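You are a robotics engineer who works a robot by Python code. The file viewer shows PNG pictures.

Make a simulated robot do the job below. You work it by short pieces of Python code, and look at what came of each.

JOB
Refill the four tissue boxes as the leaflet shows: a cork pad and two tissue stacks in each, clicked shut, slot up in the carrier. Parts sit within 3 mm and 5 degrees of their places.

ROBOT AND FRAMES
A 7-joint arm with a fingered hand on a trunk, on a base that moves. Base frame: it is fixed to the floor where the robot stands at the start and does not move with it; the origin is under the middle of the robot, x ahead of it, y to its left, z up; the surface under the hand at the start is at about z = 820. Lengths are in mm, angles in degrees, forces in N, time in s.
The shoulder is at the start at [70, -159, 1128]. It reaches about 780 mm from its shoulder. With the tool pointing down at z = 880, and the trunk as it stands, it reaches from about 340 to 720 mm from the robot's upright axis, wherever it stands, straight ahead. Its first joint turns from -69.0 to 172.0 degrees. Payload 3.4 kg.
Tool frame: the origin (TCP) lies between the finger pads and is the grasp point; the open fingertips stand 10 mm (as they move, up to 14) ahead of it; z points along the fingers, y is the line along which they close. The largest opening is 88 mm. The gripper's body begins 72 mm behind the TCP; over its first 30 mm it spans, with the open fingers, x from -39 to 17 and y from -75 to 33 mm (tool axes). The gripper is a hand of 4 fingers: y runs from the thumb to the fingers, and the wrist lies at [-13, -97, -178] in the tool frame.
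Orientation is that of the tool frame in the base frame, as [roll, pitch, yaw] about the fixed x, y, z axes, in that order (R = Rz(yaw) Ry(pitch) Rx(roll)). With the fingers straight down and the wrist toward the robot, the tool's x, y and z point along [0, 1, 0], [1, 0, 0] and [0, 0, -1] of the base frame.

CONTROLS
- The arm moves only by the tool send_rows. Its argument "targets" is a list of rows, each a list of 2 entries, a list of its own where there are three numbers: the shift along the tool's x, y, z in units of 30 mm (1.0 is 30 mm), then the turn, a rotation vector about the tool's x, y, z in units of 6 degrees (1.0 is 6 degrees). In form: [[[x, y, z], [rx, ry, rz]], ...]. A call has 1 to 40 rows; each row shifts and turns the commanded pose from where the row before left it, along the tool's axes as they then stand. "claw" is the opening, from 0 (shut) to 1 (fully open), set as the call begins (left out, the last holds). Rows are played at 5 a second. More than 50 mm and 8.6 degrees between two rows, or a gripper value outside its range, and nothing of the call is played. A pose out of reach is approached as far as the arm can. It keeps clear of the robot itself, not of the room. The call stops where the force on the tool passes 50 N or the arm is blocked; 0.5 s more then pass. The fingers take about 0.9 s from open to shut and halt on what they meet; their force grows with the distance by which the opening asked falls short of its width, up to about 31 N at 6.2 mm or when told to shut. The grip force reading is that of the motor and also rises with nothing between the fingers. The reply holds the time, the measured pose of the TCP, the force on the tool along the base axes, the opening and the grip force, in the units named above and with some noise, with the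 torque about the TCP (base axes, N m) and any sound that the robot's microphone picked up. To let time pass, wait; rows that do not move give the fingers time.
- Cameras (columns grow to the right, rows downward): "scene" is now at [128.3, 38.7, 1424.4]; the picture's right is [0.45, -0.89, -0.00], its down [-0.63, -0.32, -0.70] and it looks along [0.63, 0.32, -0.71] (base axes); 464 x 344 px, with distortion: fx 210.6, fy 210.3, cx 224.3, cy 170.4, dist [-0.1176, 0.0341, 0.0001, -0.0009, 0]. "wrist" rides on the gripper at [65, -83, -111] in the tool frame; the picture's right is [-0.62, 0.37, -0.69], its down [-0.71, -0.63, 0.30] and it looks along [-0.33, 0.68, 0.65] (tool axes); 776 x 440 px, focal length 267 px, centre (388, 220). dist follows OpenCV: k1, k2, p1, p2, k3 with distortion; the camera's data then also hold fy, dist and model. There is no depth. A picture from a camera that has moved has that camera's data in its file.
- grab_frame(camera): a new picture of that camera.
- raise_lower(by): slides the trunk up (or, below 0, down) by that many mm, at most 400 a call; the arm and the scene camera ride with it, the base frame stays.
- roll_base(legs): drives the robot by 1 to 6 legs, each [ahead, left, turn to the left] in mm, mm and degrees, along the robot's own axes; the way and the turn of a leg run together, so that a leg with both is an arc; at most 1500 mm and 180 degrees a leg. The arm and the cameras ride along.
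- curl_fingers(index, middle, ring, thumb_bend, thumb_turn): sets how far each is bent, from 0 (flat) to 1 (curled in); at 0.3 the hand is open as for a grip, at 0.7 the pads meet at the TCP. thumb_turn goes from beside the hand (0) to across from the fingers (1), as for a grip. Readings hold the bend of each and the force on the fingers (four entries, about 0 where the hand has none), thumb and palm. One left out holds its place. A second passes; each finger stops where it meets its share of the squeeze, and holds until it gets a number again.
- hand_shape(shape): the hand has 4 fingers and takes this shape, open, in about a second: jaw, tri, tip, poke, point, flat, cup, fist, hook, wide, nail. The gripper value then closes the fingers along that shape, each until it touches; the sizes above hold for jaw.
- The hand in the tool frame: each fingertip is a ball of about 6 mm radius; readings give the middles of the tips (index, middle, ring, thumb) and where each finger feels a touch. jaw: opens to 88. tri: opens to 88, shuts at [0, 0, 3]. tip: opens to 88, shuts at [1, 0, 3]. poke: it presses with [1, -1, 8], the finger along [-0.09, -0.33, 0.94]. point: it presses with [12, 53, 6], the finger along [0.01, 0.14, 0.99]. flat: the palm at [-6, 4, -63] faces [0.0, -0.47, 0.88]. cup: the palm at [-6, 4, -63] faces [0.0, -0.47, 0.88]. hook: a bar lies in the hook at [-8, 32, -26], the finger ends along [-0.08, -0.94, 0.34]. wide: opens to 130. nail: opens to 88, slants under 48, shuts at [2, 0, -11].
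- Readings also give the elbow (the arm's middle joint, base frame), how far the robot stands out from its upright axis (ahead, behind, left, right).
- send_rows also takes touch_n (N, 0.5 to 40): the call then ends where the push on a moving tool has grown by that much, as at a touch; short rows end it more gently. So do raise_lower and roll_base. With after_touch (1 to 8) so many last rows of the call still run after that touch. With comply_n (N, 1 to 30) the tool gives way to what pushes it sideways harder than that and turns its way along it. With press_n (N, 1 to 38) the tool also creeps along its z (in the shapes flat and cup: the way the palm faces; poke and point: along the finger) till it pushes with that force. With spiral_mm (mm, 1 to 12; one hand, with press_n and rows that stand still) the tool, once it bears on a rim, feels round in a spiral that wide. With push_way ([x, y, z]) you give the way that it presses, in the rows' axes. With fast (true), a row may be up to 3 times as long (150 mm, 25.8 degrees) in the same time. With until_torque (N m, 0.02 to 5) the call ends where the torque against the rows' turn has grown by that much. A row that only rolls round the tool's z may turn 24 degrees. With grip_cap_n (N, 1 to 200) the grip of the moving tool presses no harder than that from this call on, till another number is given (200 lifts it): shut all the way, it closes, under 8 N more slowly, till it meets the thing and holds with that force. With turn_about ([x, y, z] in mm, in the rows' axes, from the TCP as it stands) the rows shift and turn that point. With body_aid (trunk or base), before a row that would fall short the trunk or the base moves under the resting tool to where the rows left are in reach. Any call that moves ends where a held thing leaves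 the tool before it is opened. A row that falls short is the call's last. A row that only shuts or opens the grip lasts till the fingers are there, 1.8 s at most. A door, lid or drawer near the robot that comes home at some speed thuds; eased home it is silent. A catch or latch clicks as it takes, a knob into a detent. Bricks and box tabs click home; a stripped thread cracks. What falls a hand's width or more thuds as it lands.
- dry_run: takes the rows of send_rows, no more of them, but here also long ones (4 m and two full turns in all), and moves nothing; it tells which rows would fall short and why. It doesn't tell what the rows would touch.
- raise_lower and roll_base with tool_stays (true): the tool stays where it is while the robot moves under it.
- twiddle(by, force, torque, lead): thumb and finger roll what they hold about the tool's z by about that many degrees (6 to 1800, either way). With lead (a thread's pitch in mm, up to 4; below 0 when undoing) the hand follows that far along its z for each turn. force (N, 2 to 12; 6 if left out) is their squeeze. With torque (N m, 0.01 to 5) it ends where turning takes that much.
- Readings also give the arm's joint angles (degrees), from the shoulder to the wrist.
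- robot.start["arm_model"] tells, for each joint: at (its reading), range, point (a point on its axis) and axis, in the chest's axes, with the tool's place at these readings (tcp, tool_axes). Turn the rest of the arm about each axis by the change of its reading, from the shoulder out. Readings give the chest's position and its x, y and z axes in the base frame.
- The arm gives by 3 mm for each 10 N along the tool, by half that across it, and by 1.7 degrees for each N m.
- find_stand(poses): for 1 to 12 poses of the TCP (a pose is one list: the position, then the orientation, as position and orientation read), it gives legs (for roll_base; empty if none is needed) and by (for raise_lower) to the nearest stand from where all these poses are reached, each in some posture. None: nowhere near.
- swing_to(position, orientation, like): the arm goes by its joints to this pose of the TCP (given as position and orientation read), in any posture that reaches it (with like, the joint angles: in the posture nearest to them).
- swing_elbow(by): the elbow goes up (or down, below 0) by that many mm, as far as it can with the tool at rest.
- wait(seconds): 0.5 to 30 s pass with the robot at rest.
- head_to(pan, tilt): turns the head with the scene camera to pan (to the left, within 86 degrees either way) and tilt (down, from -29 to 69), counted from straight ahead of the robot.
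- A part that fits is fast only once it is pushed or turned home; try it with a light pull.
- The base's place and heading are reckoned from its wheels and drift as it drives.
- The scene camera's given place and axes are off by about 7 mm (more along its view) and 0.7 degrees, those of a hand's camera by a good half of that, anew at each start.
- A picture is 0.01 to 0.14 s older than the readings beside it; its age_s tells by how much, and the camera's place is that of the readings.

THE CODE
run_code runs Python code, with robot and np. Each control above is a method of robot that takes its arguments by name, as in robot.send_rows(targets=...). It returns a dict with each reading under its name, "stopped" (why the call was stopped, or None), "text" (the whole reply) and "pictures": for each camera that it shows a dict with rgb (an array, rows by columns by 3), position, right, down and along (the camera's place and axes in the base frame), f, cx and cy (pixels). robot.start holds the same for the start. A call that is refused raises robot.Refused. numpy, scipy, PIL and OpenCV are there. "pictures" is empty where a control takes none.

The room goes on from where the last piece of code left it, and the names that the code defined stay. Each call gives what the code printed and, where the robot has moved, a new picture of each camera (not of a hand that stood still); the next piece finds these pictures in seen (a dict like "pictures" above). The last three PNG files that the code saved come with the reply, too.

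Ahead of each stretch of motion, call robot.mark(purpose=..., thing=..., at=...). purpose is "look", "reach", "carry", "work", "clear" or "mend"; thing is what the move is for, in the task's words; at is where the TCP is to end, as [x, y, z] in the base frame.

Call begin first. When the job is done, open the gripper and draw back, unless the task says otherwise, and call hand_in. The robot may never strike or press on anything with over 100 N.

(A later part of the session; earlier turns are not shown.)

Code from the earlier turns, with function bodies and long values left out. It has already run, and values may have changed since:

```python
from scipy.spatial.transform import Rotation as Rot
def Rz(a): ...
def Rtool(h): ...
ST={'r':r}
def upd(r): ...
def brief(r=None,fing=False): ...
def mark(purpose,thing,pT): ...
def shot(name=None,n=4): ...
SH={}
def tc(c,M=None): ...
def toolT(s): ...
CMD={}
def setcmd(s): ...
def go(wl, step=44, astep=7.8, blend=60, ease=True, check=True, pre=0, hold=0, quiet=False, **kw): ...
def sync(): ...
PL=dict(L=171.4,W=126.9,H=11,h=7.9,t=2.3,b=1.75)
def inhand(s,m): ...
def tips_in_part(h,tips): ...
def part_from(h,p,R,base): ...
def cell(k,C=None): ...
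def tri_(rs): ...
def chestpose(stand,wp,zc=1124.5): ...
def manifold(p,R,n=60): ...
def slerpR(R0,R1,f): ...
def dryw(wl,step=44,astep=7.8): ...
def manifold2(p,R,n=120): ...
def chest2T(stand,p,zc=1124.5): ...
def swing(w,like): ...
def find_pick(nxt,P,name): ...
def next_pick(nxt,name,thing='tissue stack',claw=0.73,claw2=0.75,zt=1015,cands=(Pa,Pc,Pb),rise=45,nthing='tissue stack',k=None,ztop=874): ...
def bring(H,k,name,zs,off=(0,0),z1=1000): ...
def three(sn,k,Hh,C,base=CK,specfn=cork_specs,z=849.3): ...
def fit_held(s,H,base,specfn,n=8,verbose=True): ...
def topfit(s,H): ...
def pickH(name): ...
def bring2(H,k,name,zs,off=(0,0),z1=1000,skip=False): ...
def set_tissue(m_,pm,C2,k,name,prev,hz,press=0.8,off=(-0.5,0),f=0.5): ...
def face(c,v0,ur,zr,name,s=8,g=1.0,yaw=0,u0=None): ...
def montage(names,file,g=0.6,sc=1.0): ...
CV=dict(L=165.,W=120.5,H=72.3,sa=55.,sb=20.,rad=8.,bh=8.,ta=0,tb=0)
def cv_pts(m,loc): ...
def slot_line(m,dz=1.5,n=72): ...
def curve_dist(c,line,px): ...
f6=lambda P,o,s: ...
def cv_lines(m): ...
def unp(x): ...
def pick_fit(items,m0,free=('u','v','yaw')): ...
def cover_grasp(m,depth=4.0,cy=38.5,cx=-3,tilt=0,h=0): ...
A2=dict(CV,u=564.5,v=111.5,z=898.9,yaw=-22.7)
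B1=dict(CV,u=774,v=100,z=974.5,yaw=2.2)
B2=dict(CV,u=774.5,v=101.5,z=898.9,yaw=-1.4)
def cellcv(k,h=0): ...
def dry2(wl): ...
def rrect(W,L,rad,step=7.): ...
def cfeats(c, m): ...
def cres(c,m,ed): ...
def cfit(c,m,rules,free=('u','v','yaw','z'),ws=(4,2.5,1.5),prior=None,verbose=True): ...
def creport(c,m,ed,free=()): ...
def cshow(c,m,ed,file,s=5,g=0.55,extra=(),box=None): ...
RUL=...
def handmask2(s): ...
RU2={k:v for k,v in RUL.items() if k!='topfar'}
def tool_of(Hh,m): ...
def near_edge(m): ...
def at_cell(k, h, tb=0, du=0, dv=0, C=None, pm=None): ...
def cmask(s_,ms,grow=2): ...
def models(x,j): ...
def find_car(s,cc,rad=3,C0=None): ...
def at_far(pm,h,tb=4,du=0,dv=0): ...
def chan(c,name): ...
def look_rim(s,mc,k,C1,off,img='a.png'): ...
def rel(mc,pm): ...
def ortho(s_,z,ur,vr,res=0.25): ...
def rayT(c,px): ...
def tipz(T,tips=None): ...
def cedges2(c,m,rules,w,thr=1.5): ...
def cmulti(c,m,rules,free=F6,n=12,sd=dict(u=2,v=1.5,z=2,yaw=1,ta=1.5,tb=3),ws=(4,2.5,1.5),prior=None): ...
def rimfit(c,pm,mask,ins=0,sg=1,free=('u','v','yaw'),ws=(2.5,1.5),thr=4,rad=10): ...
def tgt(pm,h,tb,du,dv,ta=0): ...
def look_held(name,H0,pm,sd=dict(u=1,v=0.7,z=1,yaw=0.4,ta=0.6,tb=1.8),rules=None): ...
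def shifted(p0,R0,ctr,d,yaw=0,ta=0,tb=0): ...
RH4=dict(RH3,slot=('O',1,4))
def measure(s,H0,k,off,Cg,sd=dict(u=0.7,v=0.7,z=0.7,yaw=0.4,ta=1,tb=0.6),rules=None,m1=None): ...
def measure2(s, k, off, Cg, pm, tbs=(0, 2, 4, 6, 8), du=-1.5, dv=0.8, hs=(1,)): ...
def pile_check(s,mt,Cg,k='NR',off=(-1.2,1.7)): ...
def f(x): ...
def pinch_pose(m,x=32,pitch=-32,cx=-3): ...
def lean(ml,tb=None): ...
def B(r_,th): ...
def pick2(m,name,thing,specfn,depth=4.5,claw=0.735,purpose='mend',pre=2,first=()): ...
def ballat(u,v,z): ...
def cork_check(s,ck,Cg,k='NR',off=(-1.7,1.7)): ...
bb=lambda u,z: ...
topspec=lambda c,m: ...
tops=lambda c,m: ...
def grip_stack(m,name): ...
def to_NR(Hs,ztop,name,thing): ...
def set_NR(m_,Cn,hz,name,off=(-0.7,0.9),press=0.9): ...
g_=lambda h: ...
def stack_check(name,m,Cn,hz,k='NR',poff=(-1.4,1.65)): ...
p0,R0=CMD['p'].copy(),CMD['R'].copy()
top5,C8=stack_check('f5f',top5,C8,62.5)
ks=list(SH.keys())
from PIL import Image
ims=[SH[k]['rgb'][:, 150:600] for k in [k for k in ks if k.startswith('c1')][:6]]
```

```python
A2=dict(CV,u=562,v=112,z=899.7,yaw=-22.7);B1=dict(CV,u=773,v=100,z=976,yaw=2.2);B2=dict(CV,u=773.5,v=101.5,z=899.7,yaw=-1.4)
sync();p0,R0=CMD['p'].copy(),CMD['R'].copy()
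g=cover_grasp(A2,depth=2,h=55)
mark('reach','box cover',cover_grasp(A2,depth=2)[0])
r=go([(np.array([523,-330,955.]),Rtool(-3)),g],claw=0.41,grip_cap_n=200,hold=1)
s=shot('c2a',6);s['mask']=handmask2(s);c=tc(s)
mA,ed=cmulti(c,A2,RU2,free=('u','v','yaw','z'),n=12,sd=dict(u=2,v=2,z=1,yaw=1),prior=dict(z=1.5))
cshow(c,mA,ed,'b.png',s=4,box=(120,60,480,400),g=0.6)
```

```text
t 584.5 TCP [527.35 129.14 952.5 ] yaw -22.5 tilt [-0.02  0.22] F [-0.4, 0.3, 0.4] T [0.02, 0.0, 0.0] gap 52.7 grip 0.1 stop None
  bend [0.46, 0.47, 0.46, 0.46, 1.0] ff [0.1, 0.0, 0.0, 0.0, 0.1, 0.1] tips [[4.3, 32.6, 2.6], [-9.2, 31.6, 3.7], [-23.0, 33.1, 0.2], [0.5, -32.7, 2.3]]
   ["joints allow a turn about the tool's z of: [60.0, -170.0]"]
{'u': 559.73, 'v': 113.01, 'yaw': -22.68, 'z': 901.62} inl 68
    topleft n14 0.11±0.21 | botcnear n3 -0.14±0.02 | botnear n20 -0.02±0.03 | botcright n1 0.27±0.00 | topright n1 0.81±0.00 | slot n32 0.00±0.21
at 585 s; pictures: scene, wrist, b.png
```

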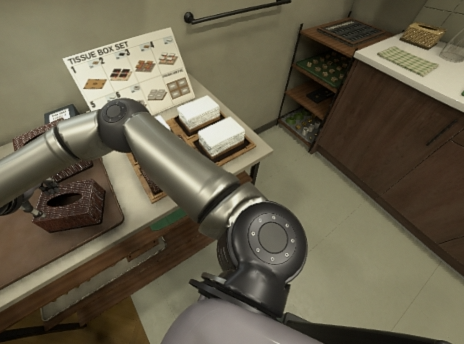

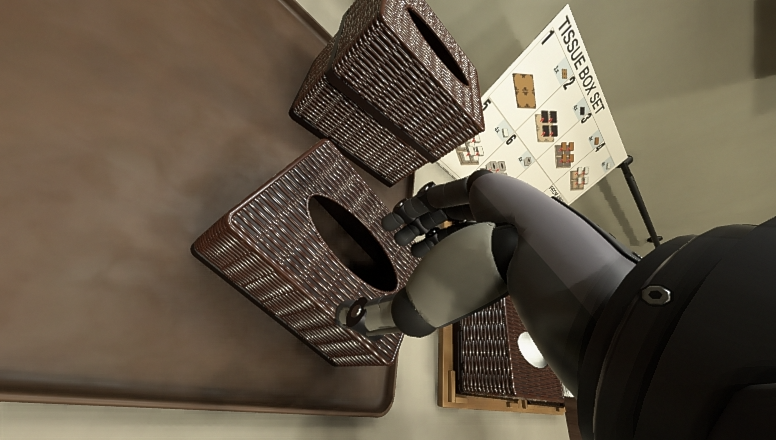

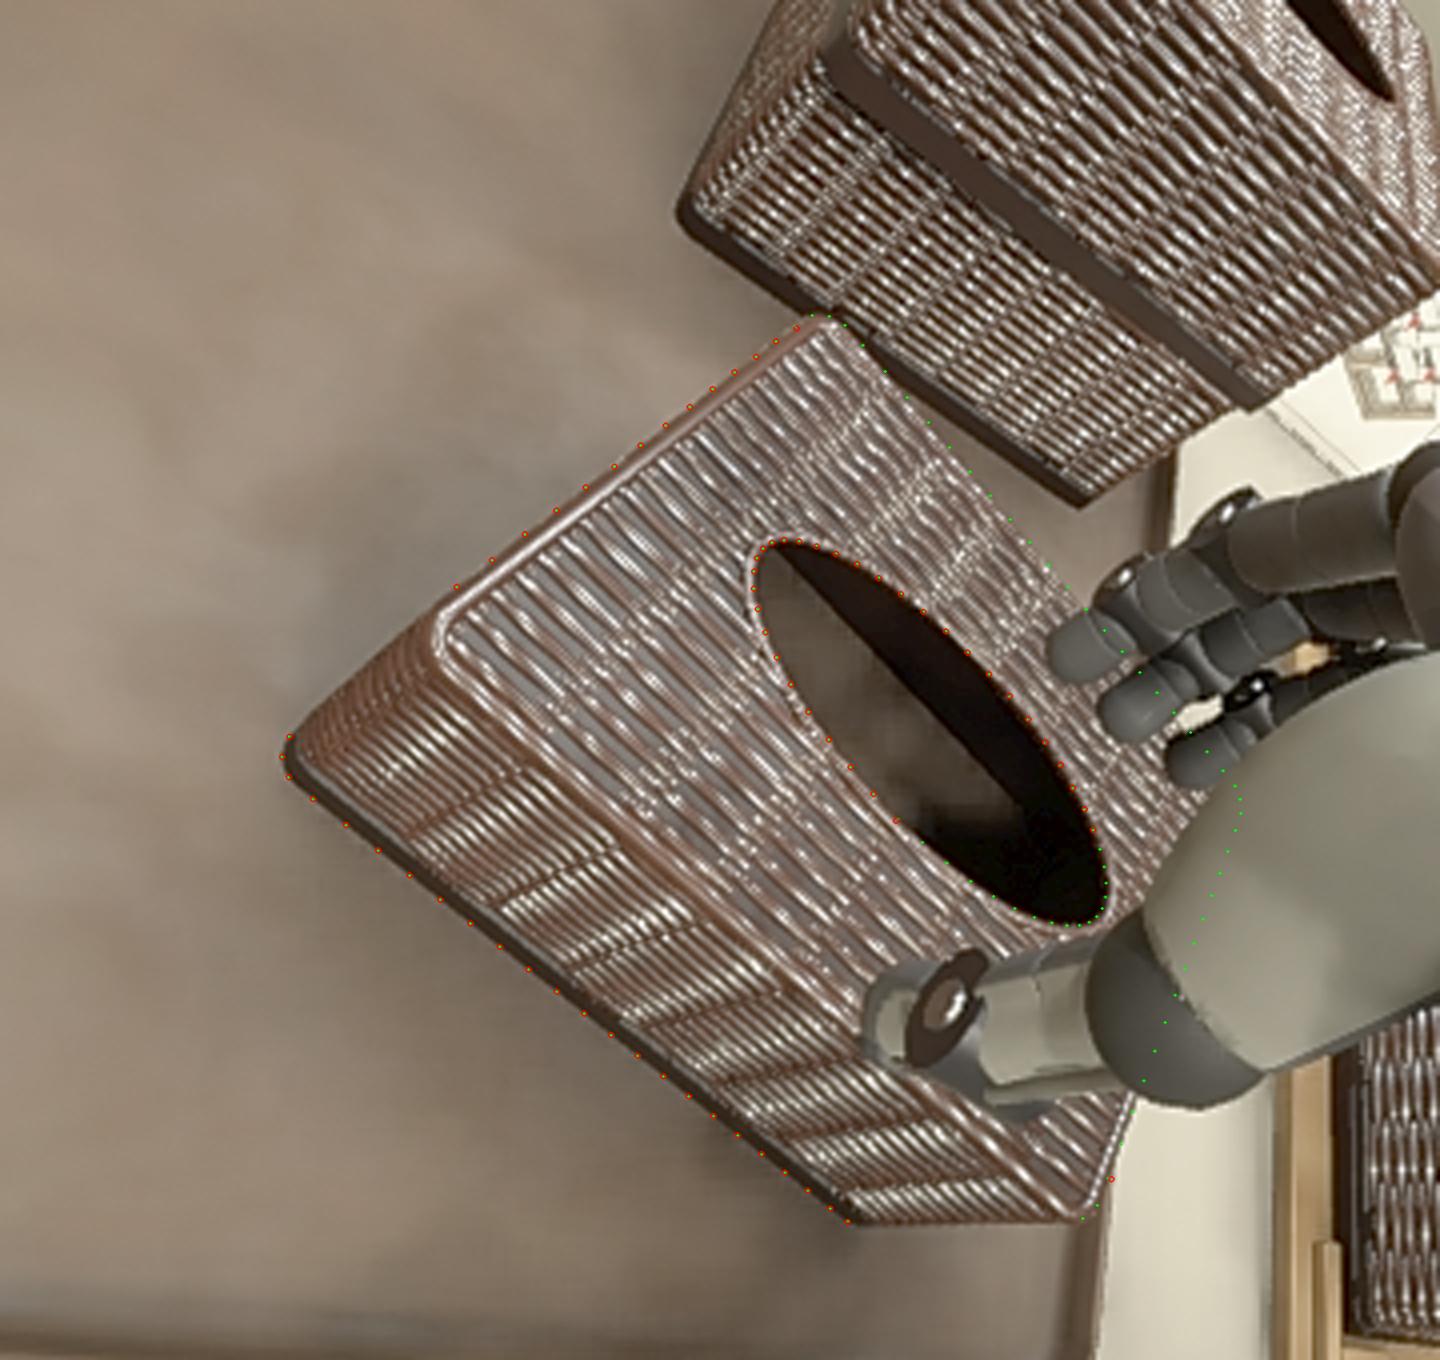

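```python
A2=dict(mA,u=560.6,v=112.2,z=900.2)
setcmd(s);g=cover_grasp(A2,depth=2)
r=go([(g[0]+[0,0,15],g[1]),g],step=22,blend=10,hold=1)
s=shot('c2b',6);s['mask']=handmask2(s);c=tc(s)
mB,ed=cmulti(c,A2,RU2,free=('u','v','yaw','z'),n=12,sd=dict(u=1,v=1,z=1,yaw=0.5),prior=dict(z=2))
cshow(c,mB,ed,'b.png',s=4,box=(120,60,480,400),g=0.6)
H=inhand(s,mB);print(toolT(s)[0],H[0].round(1),tips_in_part(H,r['fingertips']).round(1))
```

```text
t 585.9 TCP [525.57 126.11 899.2 ] yaw -22.5 tilt [ 0.07 -0.35] F [1.2, 0.5, 1.0] T [0.0, -0.01, -0.02] gap 52.7 grip 0.0 stop None
  bend [0.46, 0.47, 0.46, 0.46, 1.0] ff [0.1, 0.0, 0.0, 0.0, 0.0, 0.0] tips [[4.3, 32.6, 2.6], [-9.2, 31.6, 3.7], [-23.0, 33.1, 0.2], [0.5, -32.7, 2.3]]
   ["joints allow a turn about the tool's z of: [60.0, -170.0]"]
{'u': 561.32, 'v': 112.88, 'yaw': -22.83, 'z': 899.97} inl 51
    topleft n12 -0.02±0.23 | botcnear n3 -0.05±0.02 | botnear n20 -0.03±0.04 | botcright n1 0.28±0.00 | topcright n2 0.35±0.36 | topright n1 -0.15±0.00 | slot n20 -0.28±0.47
[527.13 129.41 897.75] [-2.2 37.9 -2.1] [[ -5.3   6.4  -4.7]
 [ -6.3  -7.1  -5.8]
 [ -4.7 -20.8  -2.2]
 [-70.6   2.3  -4.6]]
at 586 s; pictures: scene, wrist, b.png
```

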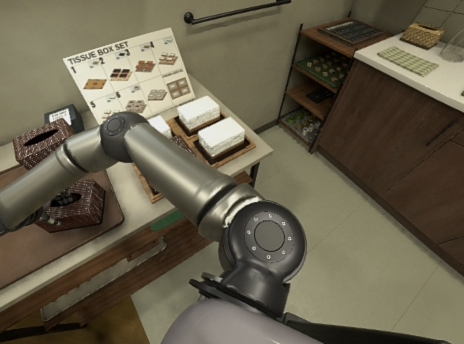

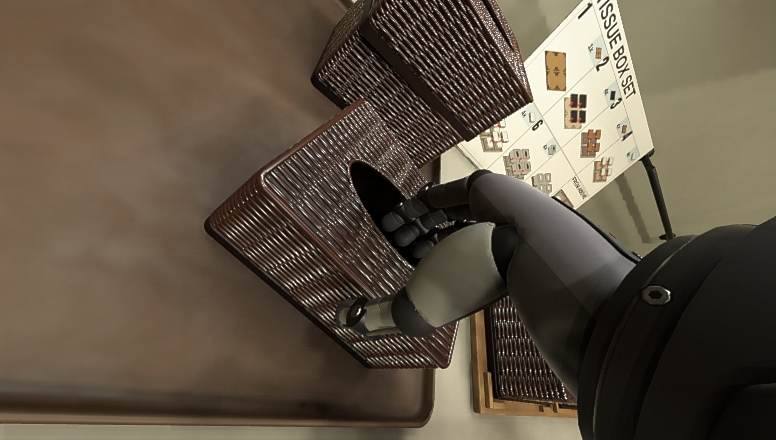

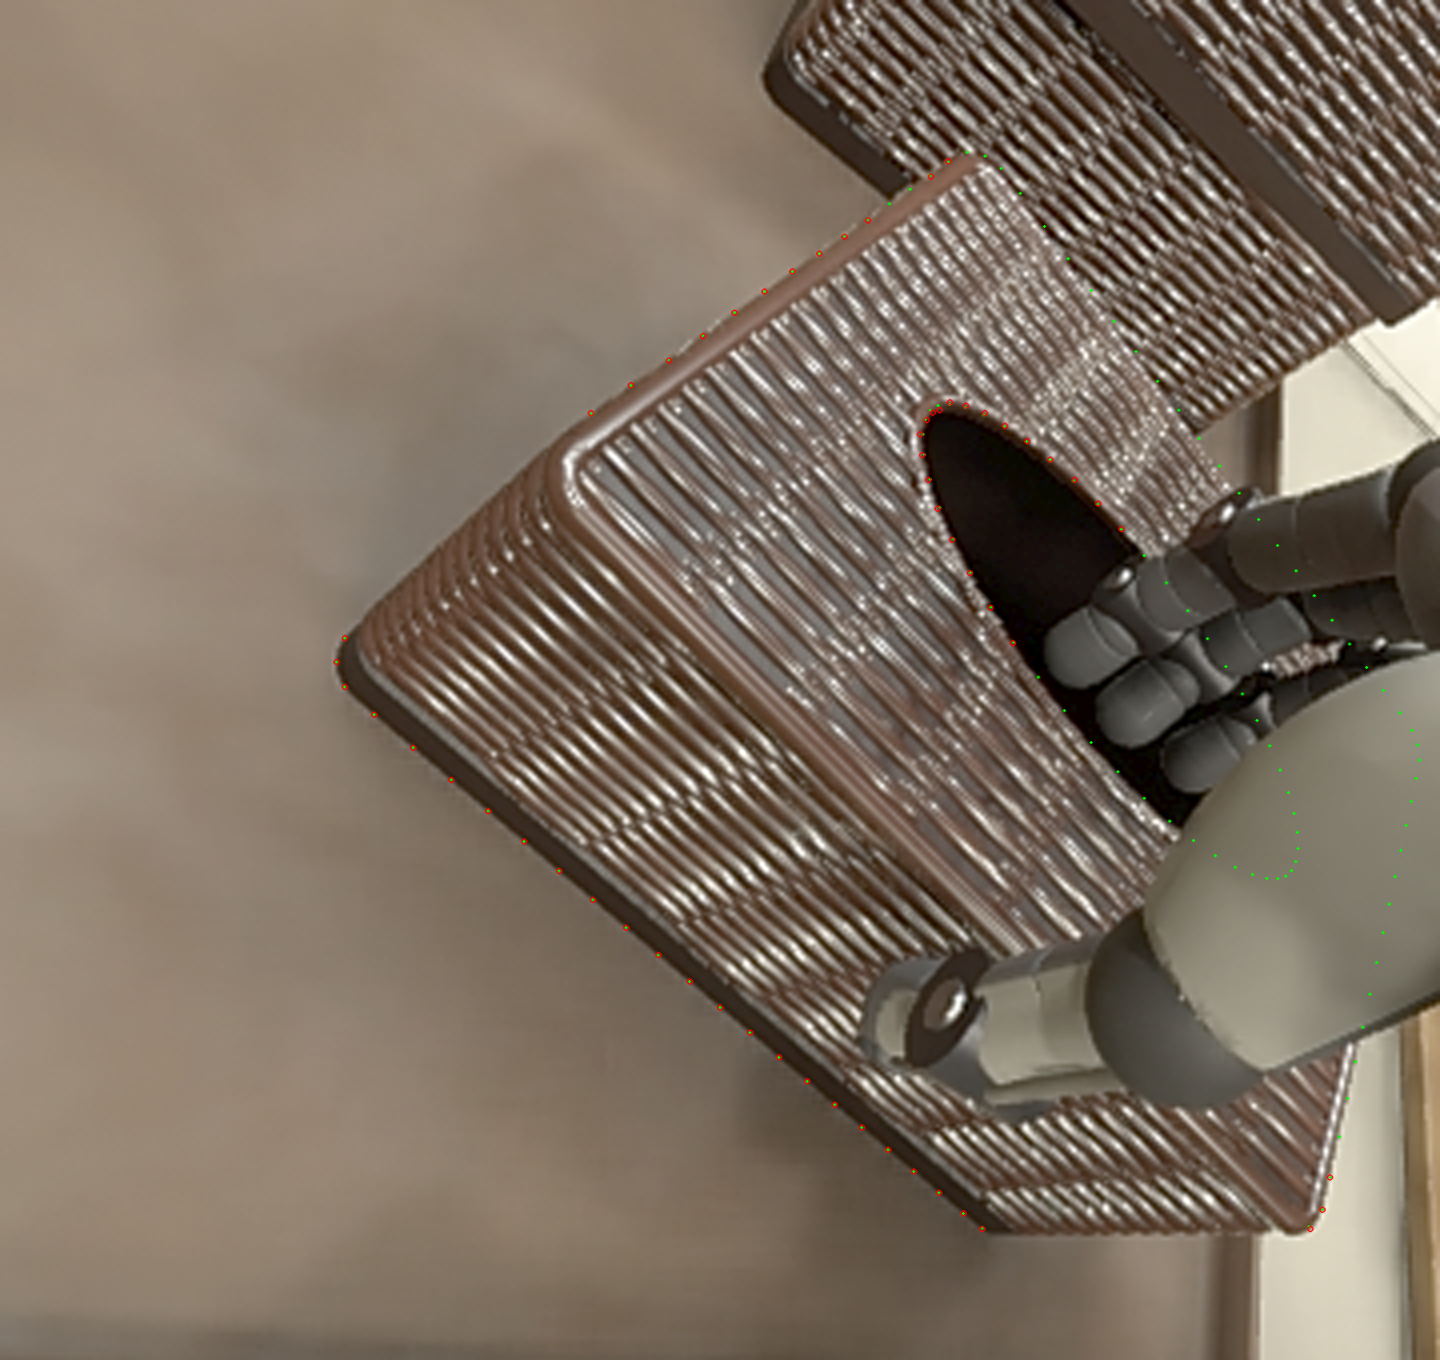

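```python
r=go([],hold=8,claw=0,grip_cap_n=5)
s=shot('c2c',6);s['mask']=handmask2(s);c=tc(s)
mC,ed=cmulti(c,mB,RU2,n=12,sd=dict(u=1,v=1,z=1,yaw=0.5,ta=0.5,tb=1),prior=dict(z=2))
cshow(c,mC,ed,'b.png',s=4,box=(120,60,480,400),g=0.6)
H=inhand(s,mC);print(toolT(s)[0],H[0].round(1),tips_in_part(H,r['fingertips']).round(1))
```

```text
t 588.2 TCP [525.48 126.14 898.9 ] yaw -22.5 tilt [ 0.07 -0.35] F [0.9, -0.1, -0.7] T [0.02, 0.01, 0.04] gap 32.8 grip 5.2 stop None
  bend [0.56, 0.56, 0.56, 0.55, 1.0] ff [2.9, 0.9, 1.1, 0.0, 5.0, 0.0] tips [[5.0, 21.2, 3.2], [-8.8, 22.3, 2.9], [-23.6, 22.0, -0.3], [0.0, -25.3, 3.4]]
   ['mean force: [0.11, -0.14, 0.15]', 'touch: [[5.9, 16.7, 2.6], [-9.5, 17.0, 2.4], [-24.7, 17.3, -0.1], [0.2, -19.3, 2.4]]', "joints allow a turn about the tool's z of: [60.0, -170.0]"]
{'u': 559.57, 'v': 112.8, 'yaw': -23.82, 'z': 900.46, 'ta': 0.02, 'tb': -0.52} inl 54
    topleft n12 0.04±0.41 | botcnear n3 -0.11±0.03 | botnear n20 0.01±0.05 | botcright n1 0.30±0.00 | topcright n2 -0.07±0.10 | topright n1 -0.20±0.00 | slot n20 -0.08±0.44
[527.08 129.47 897.38] [-3.  36.4 -3. ] [[-15.4   7.6  -6.1]
 [-14.   -6.2  -5.8]
 [-13.9 -21.   -2.5]
 [-61.8   1.5  -6. ]]
at 588 s; pictures: scene, wrist, b.png
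```

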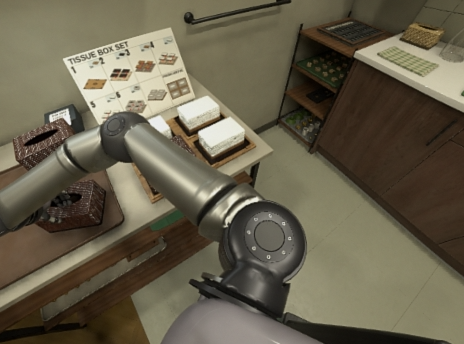

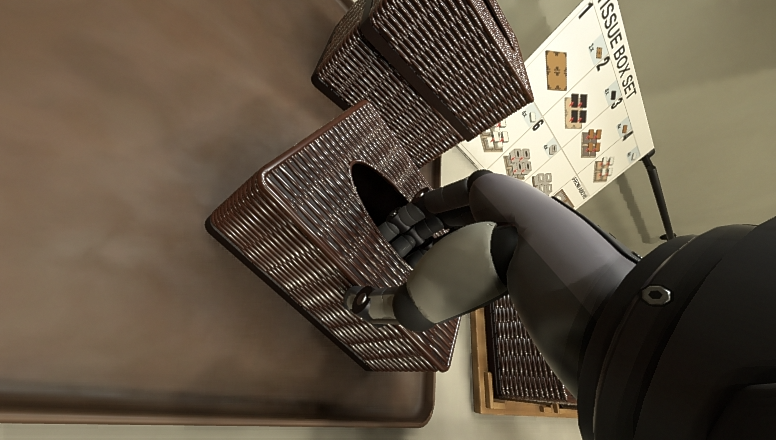

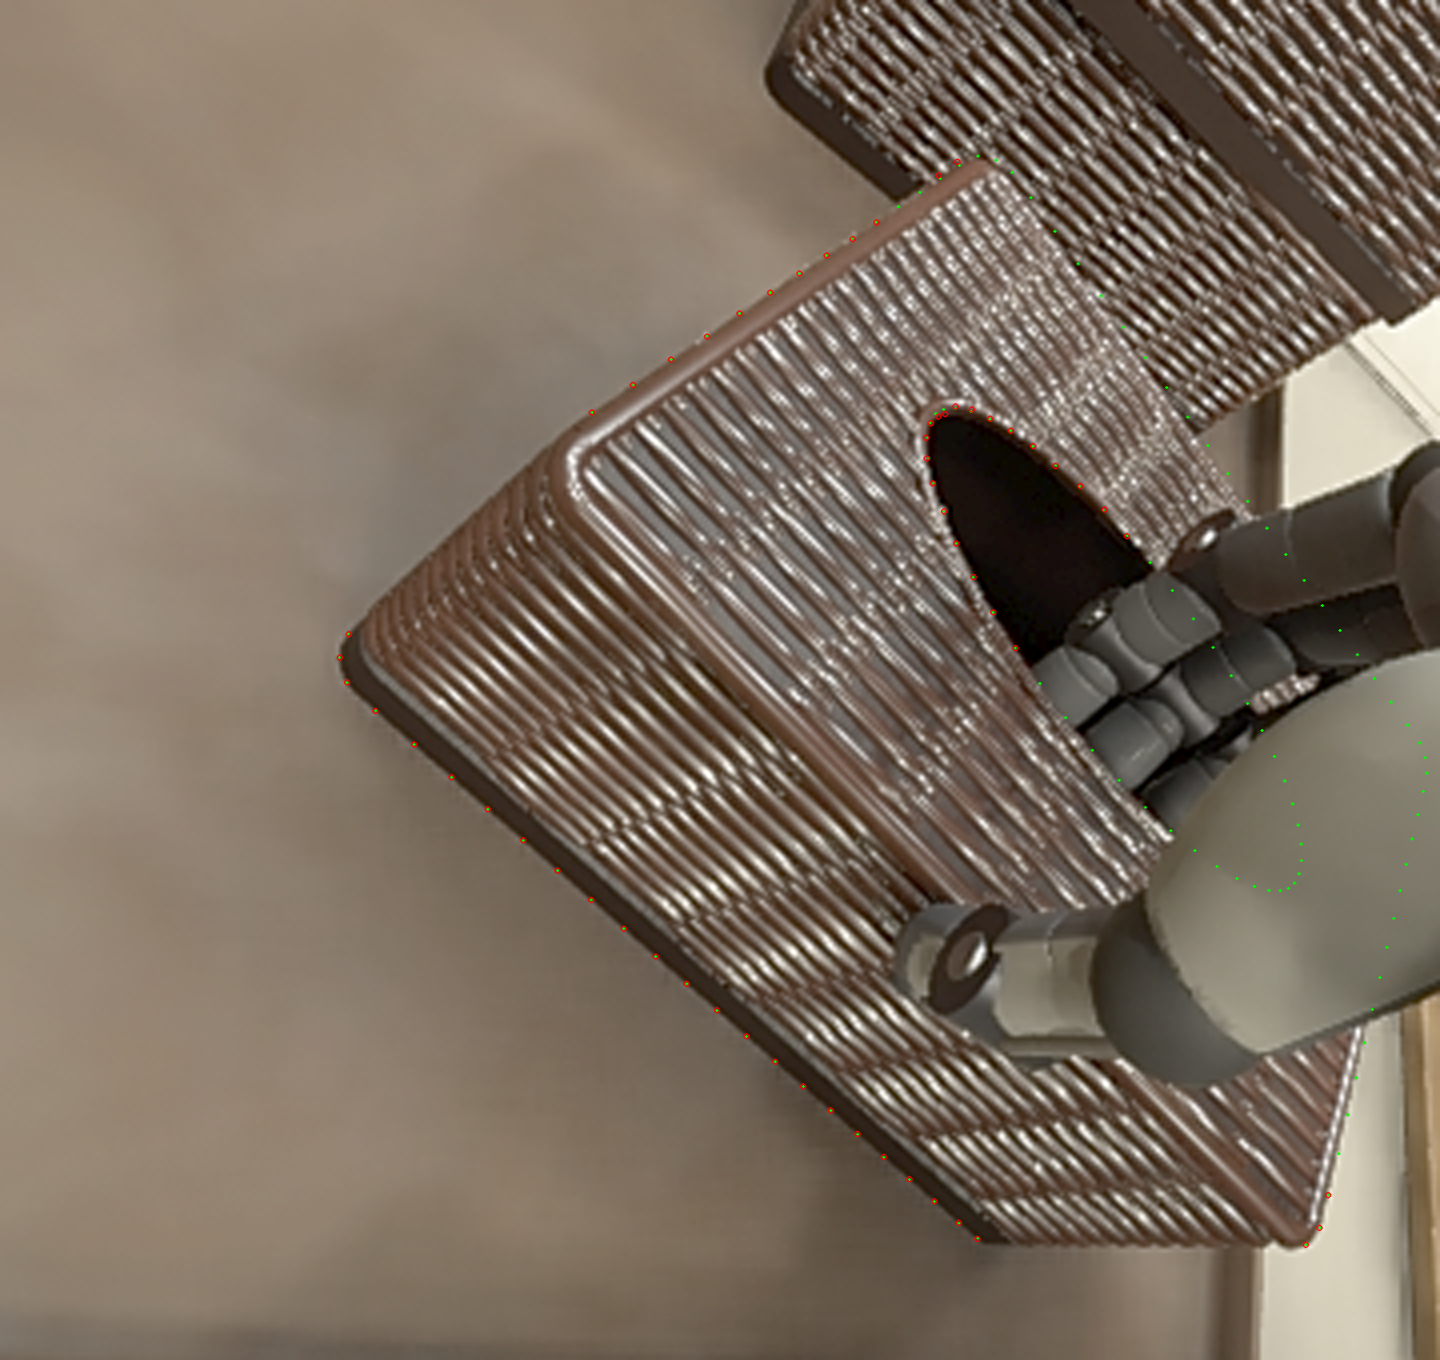

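```python
u,v,y=cell('NR',C8);mark('carry','box cover',[u-37,v+3,915])
setcmd(s);p0,R0=CMD['p'].copy(),CMD['R'].copy()
r=go([(p0+[0,0,20],R0)],step=8,pre=1,hold=2,grip_cap_n=7)
s=shot('c2d',6);s['mask']=handmask2(s);c=tc(s)
mD,ed=cmulti(c,part_from(H,*toolT(s),CV),RU2,n=12,sd=dict(u=1,v=1,z=1,yaw=0.5,ta=1,tb=2))
cshow(c,mD,ed,'b.png',s=4,box=(120,60,480,400),g=0.6)
H2=inhand(s,mD);print(toolT(s)[0],H2[0].round(1),tips_in_part(H2,r['fingertips']).round(1))
```

```text
t 589.7 TCP [526.48 126.37 918.6 ] yaw -22.5 tilt [-0.02 -0.32] F [0.0, 0.0, -1.0] T [0.0, 0.03, -0.03] gap 31.9 grip 7.2 stop None
  bend [0.56, 0.56, 0.56, 0.55, 1.0] ff [3.8, 1.8, 1.3, 0.1, 6.9, 0.1] tips [[5.0, 21.2, 3.2], [-9.8, 21.5, 2.6], [-23.6, 22.0, -0.3], [0.3, -22.9, 1.5]]
   ['mean force: [0.03, 0.04, -0.86]', 'touch: [[5.8, 16.5, 2.8], [-10.0, 16.3, 2.5], [-23.6, 18.1, -0.4], [0.0, -19.1, 3.6]]', "joints allow a turn about the tool's z of: [60.0, -170.0]"]
{'u': 559.57, 'v': 110.8, 'yaw': -24.01, 'z': 921.17, 'ta': -1.07, 'tb': 0.7} inl 51
    topleft n14 -0.09±0.60 | botcnear n3 0.14±0.11 | botnear n20 -0.03±0.03 | botcright n1 0.15±0.00 | topcright n2 -0.06±0.05 | topright n1 0.33±0.00 | slot n18 -0.14±0.30
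[527.03 127.6  919.26] [-3.1 36.5 -1.8] [[-15.4   7.8  -5.1]
 [-14.7  -7.   -4.7]
 [-13.9 -20.8  -2. ]
 [-59.4   1.8  -4.2]]
at 590 s; pictures: scene, wrist, b.png
```

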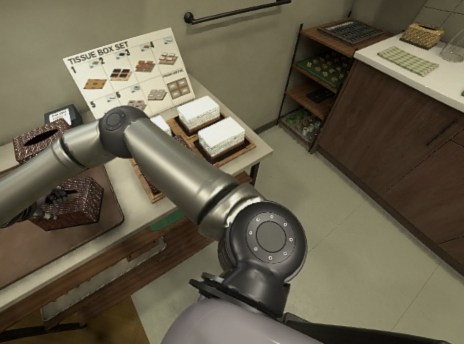

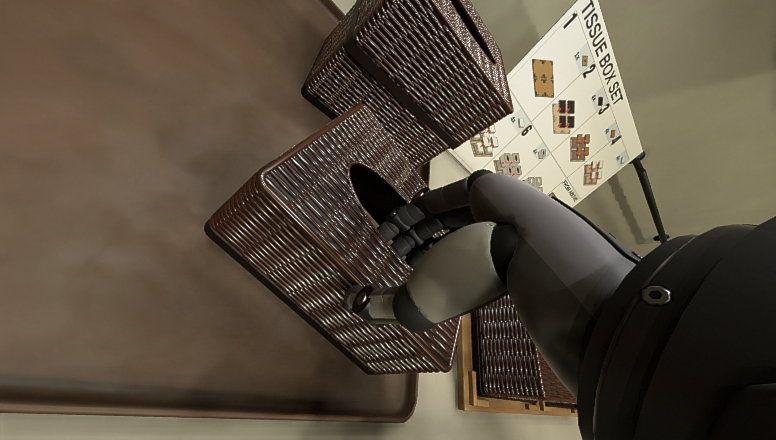

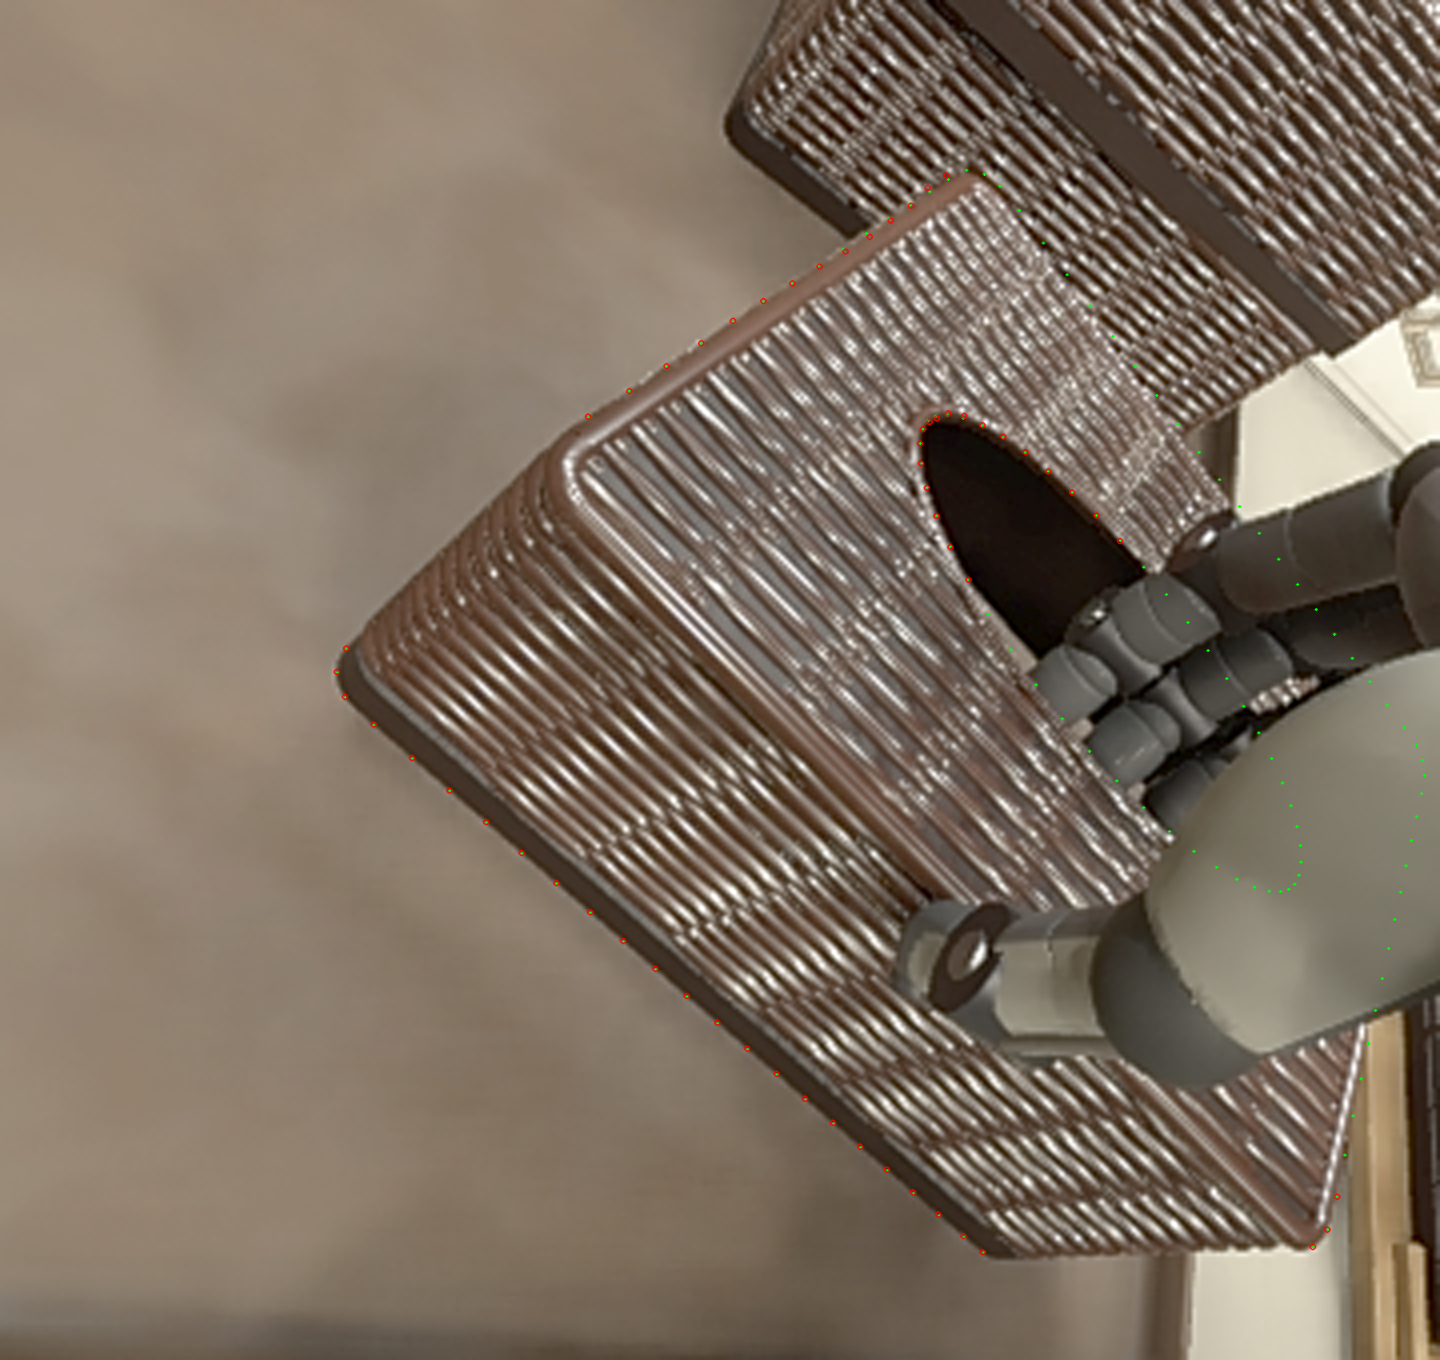

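```python
r=upd(robot.wait(seconds=1.5));brief(r,True)
s2=shot('c2e',6);s2['mask']=handmask2(s2)
import cv2
def flow(sa,sb,pts,win=21):
    a=cv2.cvtColor(sa['rgb'],cv2.COLOR_RGB2GRAY);b=cv2.cvtColor(sb['rgb'],cv2.COLOR_RGB2GRAY)
    p=np.float32(pts).reshape(-1,1,2);q,st,e=cv2.calcOpticalFlowPyrLK(a,b,p,None,winSize=(win,win),maxLevel=1)
    return (q-p).reshape(-1,2).round(2)
P=[(208,229),(262,175),(362,105),(352,166),(368,370),(446,369),(300,220),(420,180)]
print(flow(SH['c2d'],s2,P,15));print(flow(SH['c2c'],SH['c2d'],P,15))
```

```text
t 591.2 TCP [526.45 126.28 918.5 ] yaw -22.5 tilt [-0.02 -0.32] F [0.4, 0.3, -1.7] T [0.03, 0.03, 0.02] gap 31.9 grip 7.0 stop None
  bend [0.56, 0.56, 0.56, 0.55, 1.0] ff [4.0, 1.7, 1.2, 0.0, 6.9, 0.0] tips [[5.0, 21.2, 3.2], [-9.8, 21.5, 2.6], [-23.6, 22.0, -0.3], [0.3, -22.9, 1.5]]
   ['mean force: [-0.01, 0.19, -1.14]', 'touch: [[6.0, 17.2, 2.5], [-9.5, 16.9, 1.7], [-23.8, 17.4, -0.3], [0.1, -20.0, 3.5]]']
[[ 0.03  0.05]
 [ 0.    0.02]
 [-0.28 -0.34]
 [-0.01  0.04]
 [ 0.09  0.08]
 [ 0.03  0.  ]
 [-0.85 -0.85]
 [-0.03 -0.05]]
[[ -0.29   3.37]
 [ -0.61   0.59]
 [ -2.74   3.07]
 [ -1.48   1.57]
 [  1.1    2.83]
 [  2.66   0.36]
 [ 68.57  70.12]
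 [200.5   21.15]]
at 591 s; pictures: scene, wrist
```

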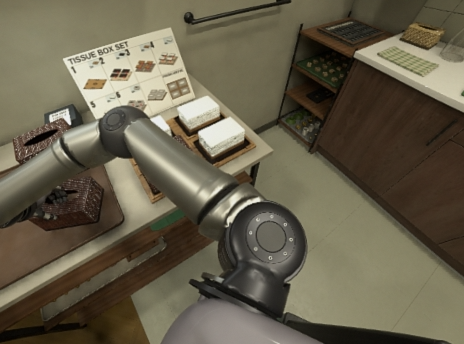

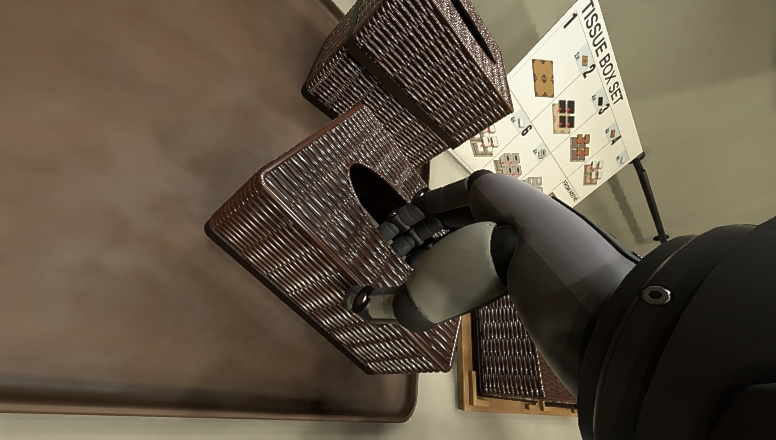

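```python
def plate_model(k,Cn,off):
    u,v,y=cell(k,Cn);return dict(PL,u=u+off[0],v=v+off[1],z=Cn['z']+6.0,yaw=y+off[2],ta=0,tb=0)
offNR=(-1.4,1.65,0.0)
try: print(OFF)
except Exception as e: print(e)
pm=plate_model('NR',C8,offNR);print(pm)
HH=H2
T1=tool_of(HH,tgt(pm,76,1.0,-1.5,1.3));print(T1[0])
p0,R0=CMD['p'].copy(),CMD['R'].copy()
Rm=Rz(8)@R0
wl=[(np.array([518,85,1002.]),Rm),(np.array([T1[0][0],T1[0][1]+40,1002.]),T1[1]),T1]
r=go(wl,step=36,blend=40,hold=2)
s=shot('c2f',6);s['mask']=handmask2(s)
mc,pm,Cn=measure(s,HH,'NR',offNR,C8)
```

```text
name 'OFF' is not defined
{'L': 171.4, 'W': 126.9, 'H': 11, 'h': 7.9, 't': 2.3, 'b': 1.75, 'Hv': 9.2, 'u': np.float64(521.3073765712608), 'v': np.float64(-411.2385685247608), 'z': 842.9353591308044, 'yaw': -0.48281925929433106, 'ta': 0, 'tb': 0}
[ 484.6  -407.48  986.78]
t 596.1 TCP [ 478.68 -408.89  987.7 ] yaw 0.8 tilt [-0.01  0.8 ] F [0.8, 0.0, -1.8] T [0.01, 0.01, -0.03] gap 31.4 grip 6.9 stop None
  bend [0.56, 0.56, 0.56, 0.55, 1.0] ff [4.0, 2.0, 0.9, 0.0, 7.2, 0.0] tips [[4.1, 20.6, 4.9], [-8.5, 21.9, 3.7], [-23.6, 22.0, -0.3], [0.3, -22.9, 1.5]]
   ['mean force: [-0.08, -0.23, -0.74]', 'touch: [[5.2, 16.6, 2.9], [-8.5, 16.6, 3.2], [-22.8, 17.8, 0.9], [0.2, -20.1, 3.6]]', "joints allow a turn about the tool's z of: [120.0, -110.0]"]
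{'u': 515.44, 'v': -410.91, 'yaw': -1.13, 'z': 989.14, 'ta': -0.55, 'tb': 2.16} inl 40
    topcleft n2 0.12±0.16 | topleft n14 0.01±0.14 | botnear n13 -0.01±0.10 | topcright n1 0.06±0.00 | topfar n10 -0.02±0.05
{'u': 605.64, 'v': -308.33, 'z': 836.25, 'yaw': -0.46} n 46 mad 0.12
    {'ui': (11, 0.0), 'uo': (8, 0.22), 'vi': (10, 0.07), 'vo': (17, -0.0)}
rim {'u': 522.9, 'v': -411.75} n 34 left [-0.3 -0.3 -0.2 -0.5  1.1  0.9  0.9] right [ 1.1  0.3  0.2 -0.1  0.1  1.2  0.3 -0.3] straight sd 0.22
   plate off -1.58 1.2
du [ -9.6 -11.3  -9.7 -11.4] dv [ 0.3  0.3 -1.1 -1.1] h [80.  81.4 75.5 76.9]
tips over carrier [147.5 148.5 152.2 150.8] in hand [-3.3 35.5 -0.7] [ 2.1 -1.5  2. ]
at 596 s; pictures: scene, wrist, b.png
```

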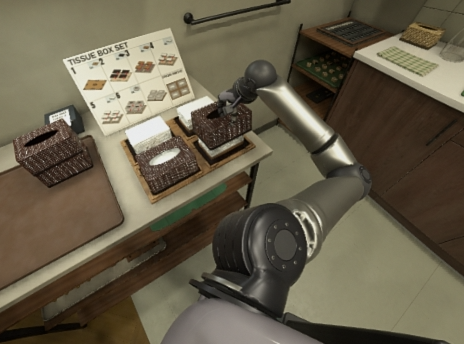

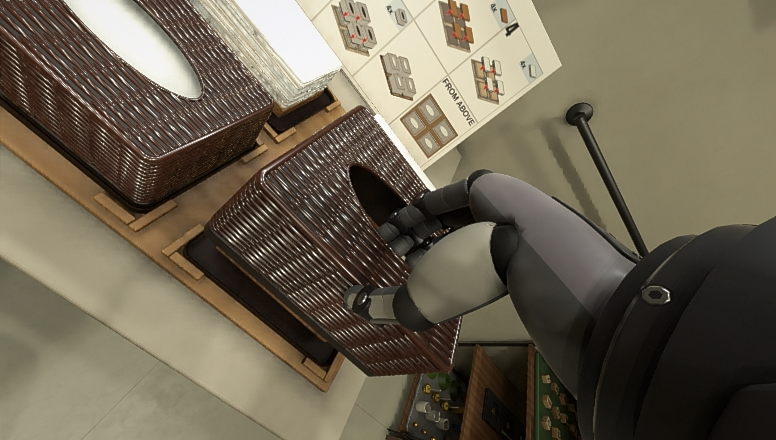

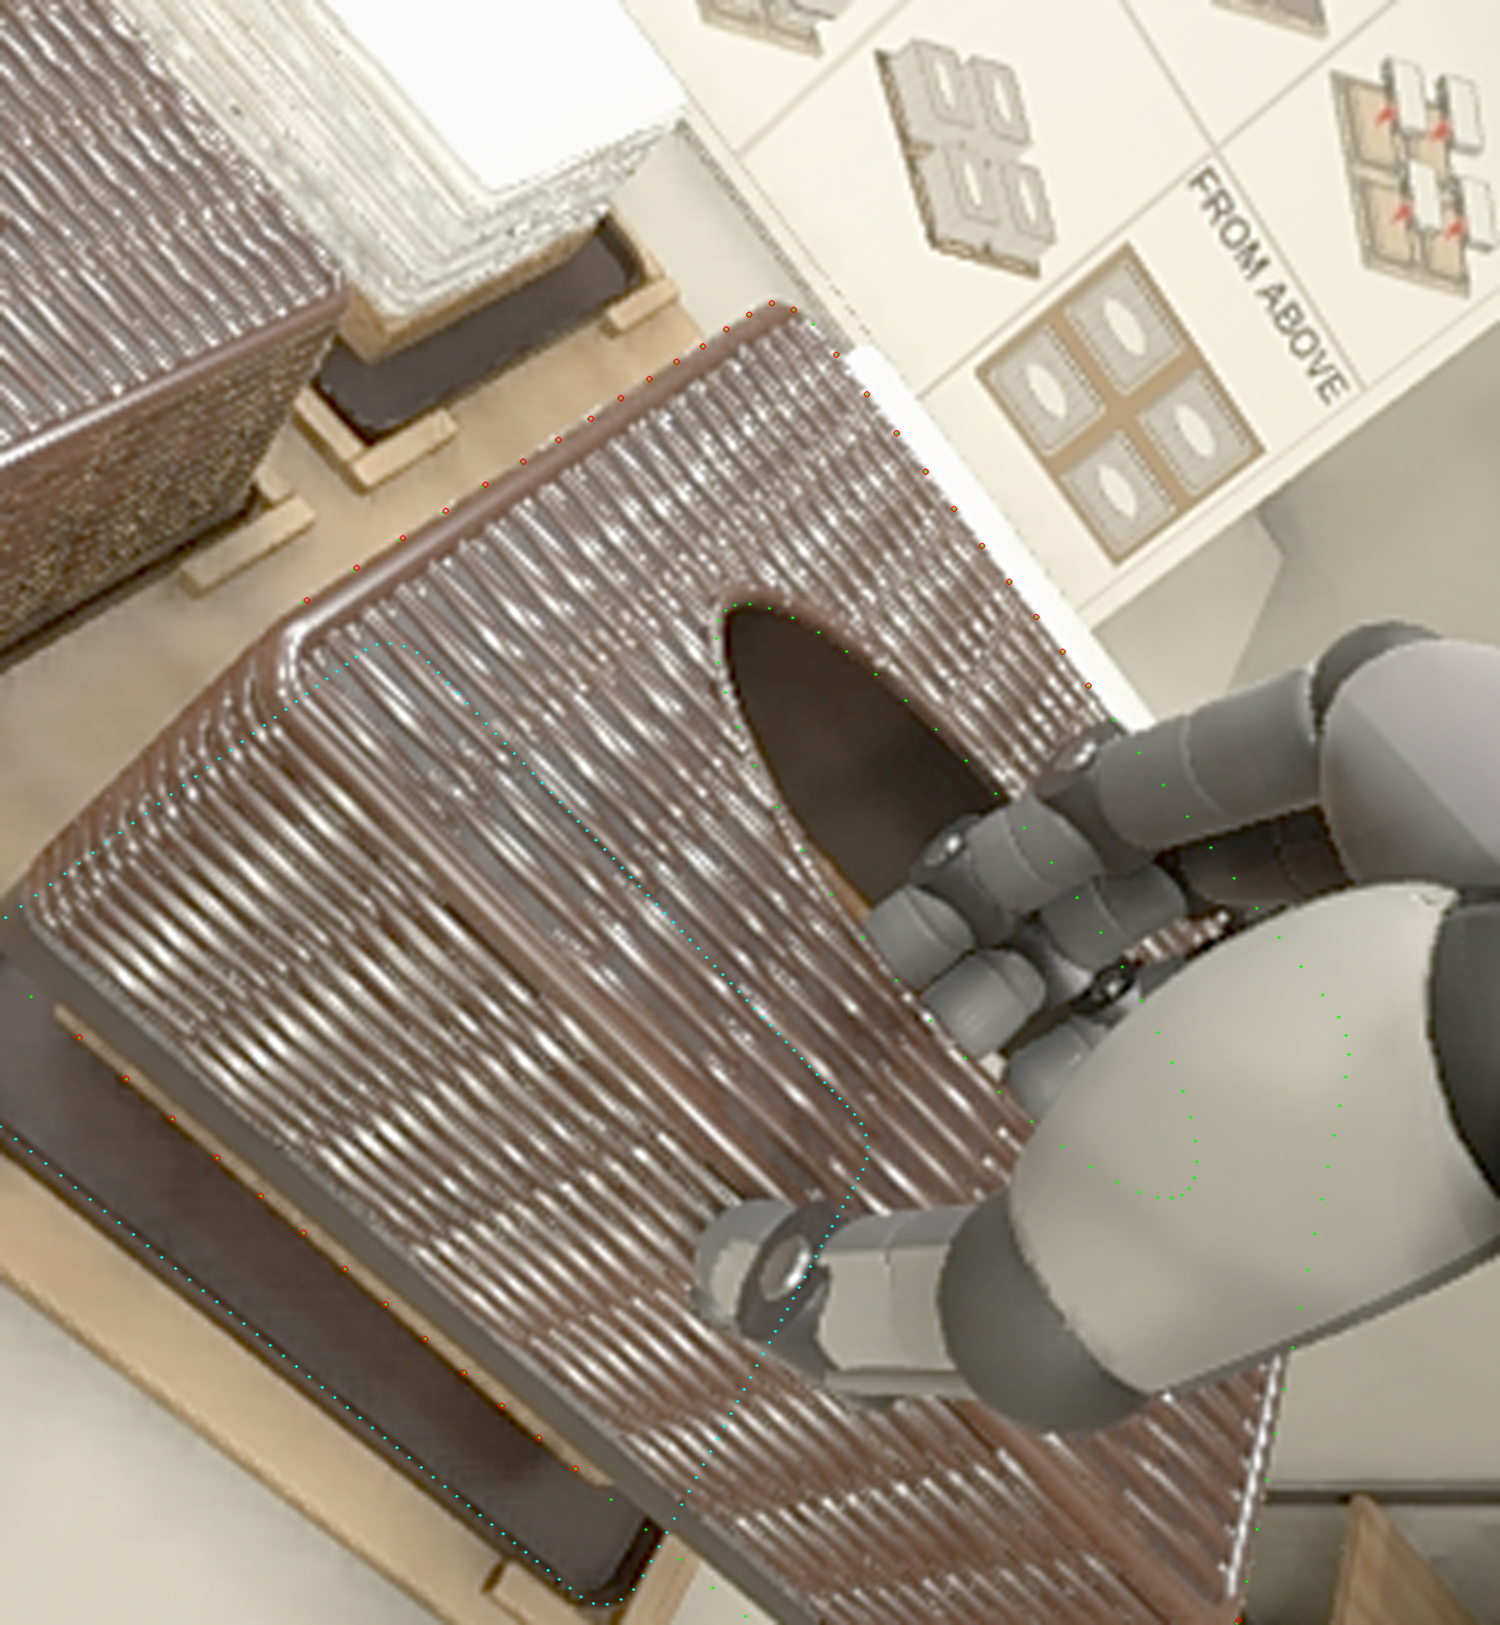

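```python
RH5=dict(RH4,botnear=('G',1,4),botcnear=('G',1,3),slot=('G',-1,3))
mc,pm,Cn=measure(s,H2,'NR',offNR,Cn,rules=RH5)
print('ref',H2[0].round(1),Rot.from_matrix(H2[1]@Rtool(0)).as_rotvec(degrees=True).round(1))
print(flow(SH['c2d'],s,P[:6],15))
```

```text
{'u': 518.18, 'v': -410.8, 'yaw': -0.91, 'z': 988.13, 'ta': -0.53, 'tb': 2.83} inl 56
    topcleft n2 -0.01±0.09 | topleft n14 -0.02±0.14 | botcnear n2 0.48±0.18 | botnear n18 -0.02±0.05 | botcright n1 0.13±0.00 | topfar n10 -0.02±0.07 | slot n17 -0.23±0.50
{'u': 605.63, 'v': -308.34, 'z': 836.26, 'yaw': -0.46} n 47 mad 0.13
    {'ui': (11, 0.01), 'uo': (8, 0.22), 'vi': (11, 0.09), 'vo': (17, -0.01)}
rim {'u': 522.88, 'v': -411.36} n 36 left [-0.4 -0.5 -0.6 -0.9  1.   0.6  0.4  0.4] right [1.5 0.5 0.4 0.1 0.4 1.5 0.6 0.1] straight sd 0.18
   plate off -1.6 1.6
du [-8.1 -9.2 -8.2 -9.3] dv [ 0.3  0.3 -0.7 -0.7] h [79.7 81.1 73.9 75.2]
tips over carrier [147.4 148.4 152.1 150.7] in hand [-3.2 38.3  0.3] [ 2.8 -1.4  1.8]
ref [-3.1 36.5 -1.8] [ 0.9 -0.9  1.6]
[[ -22.89   22.32]
 [   0.48   -0.62]
 [  18.99 -130.6 ]
 [  -0.57    0.6 ]
 [ -15.34  -15.07]
 [ -80.39   45.23]]
at 596 s; pictures: b.png
```

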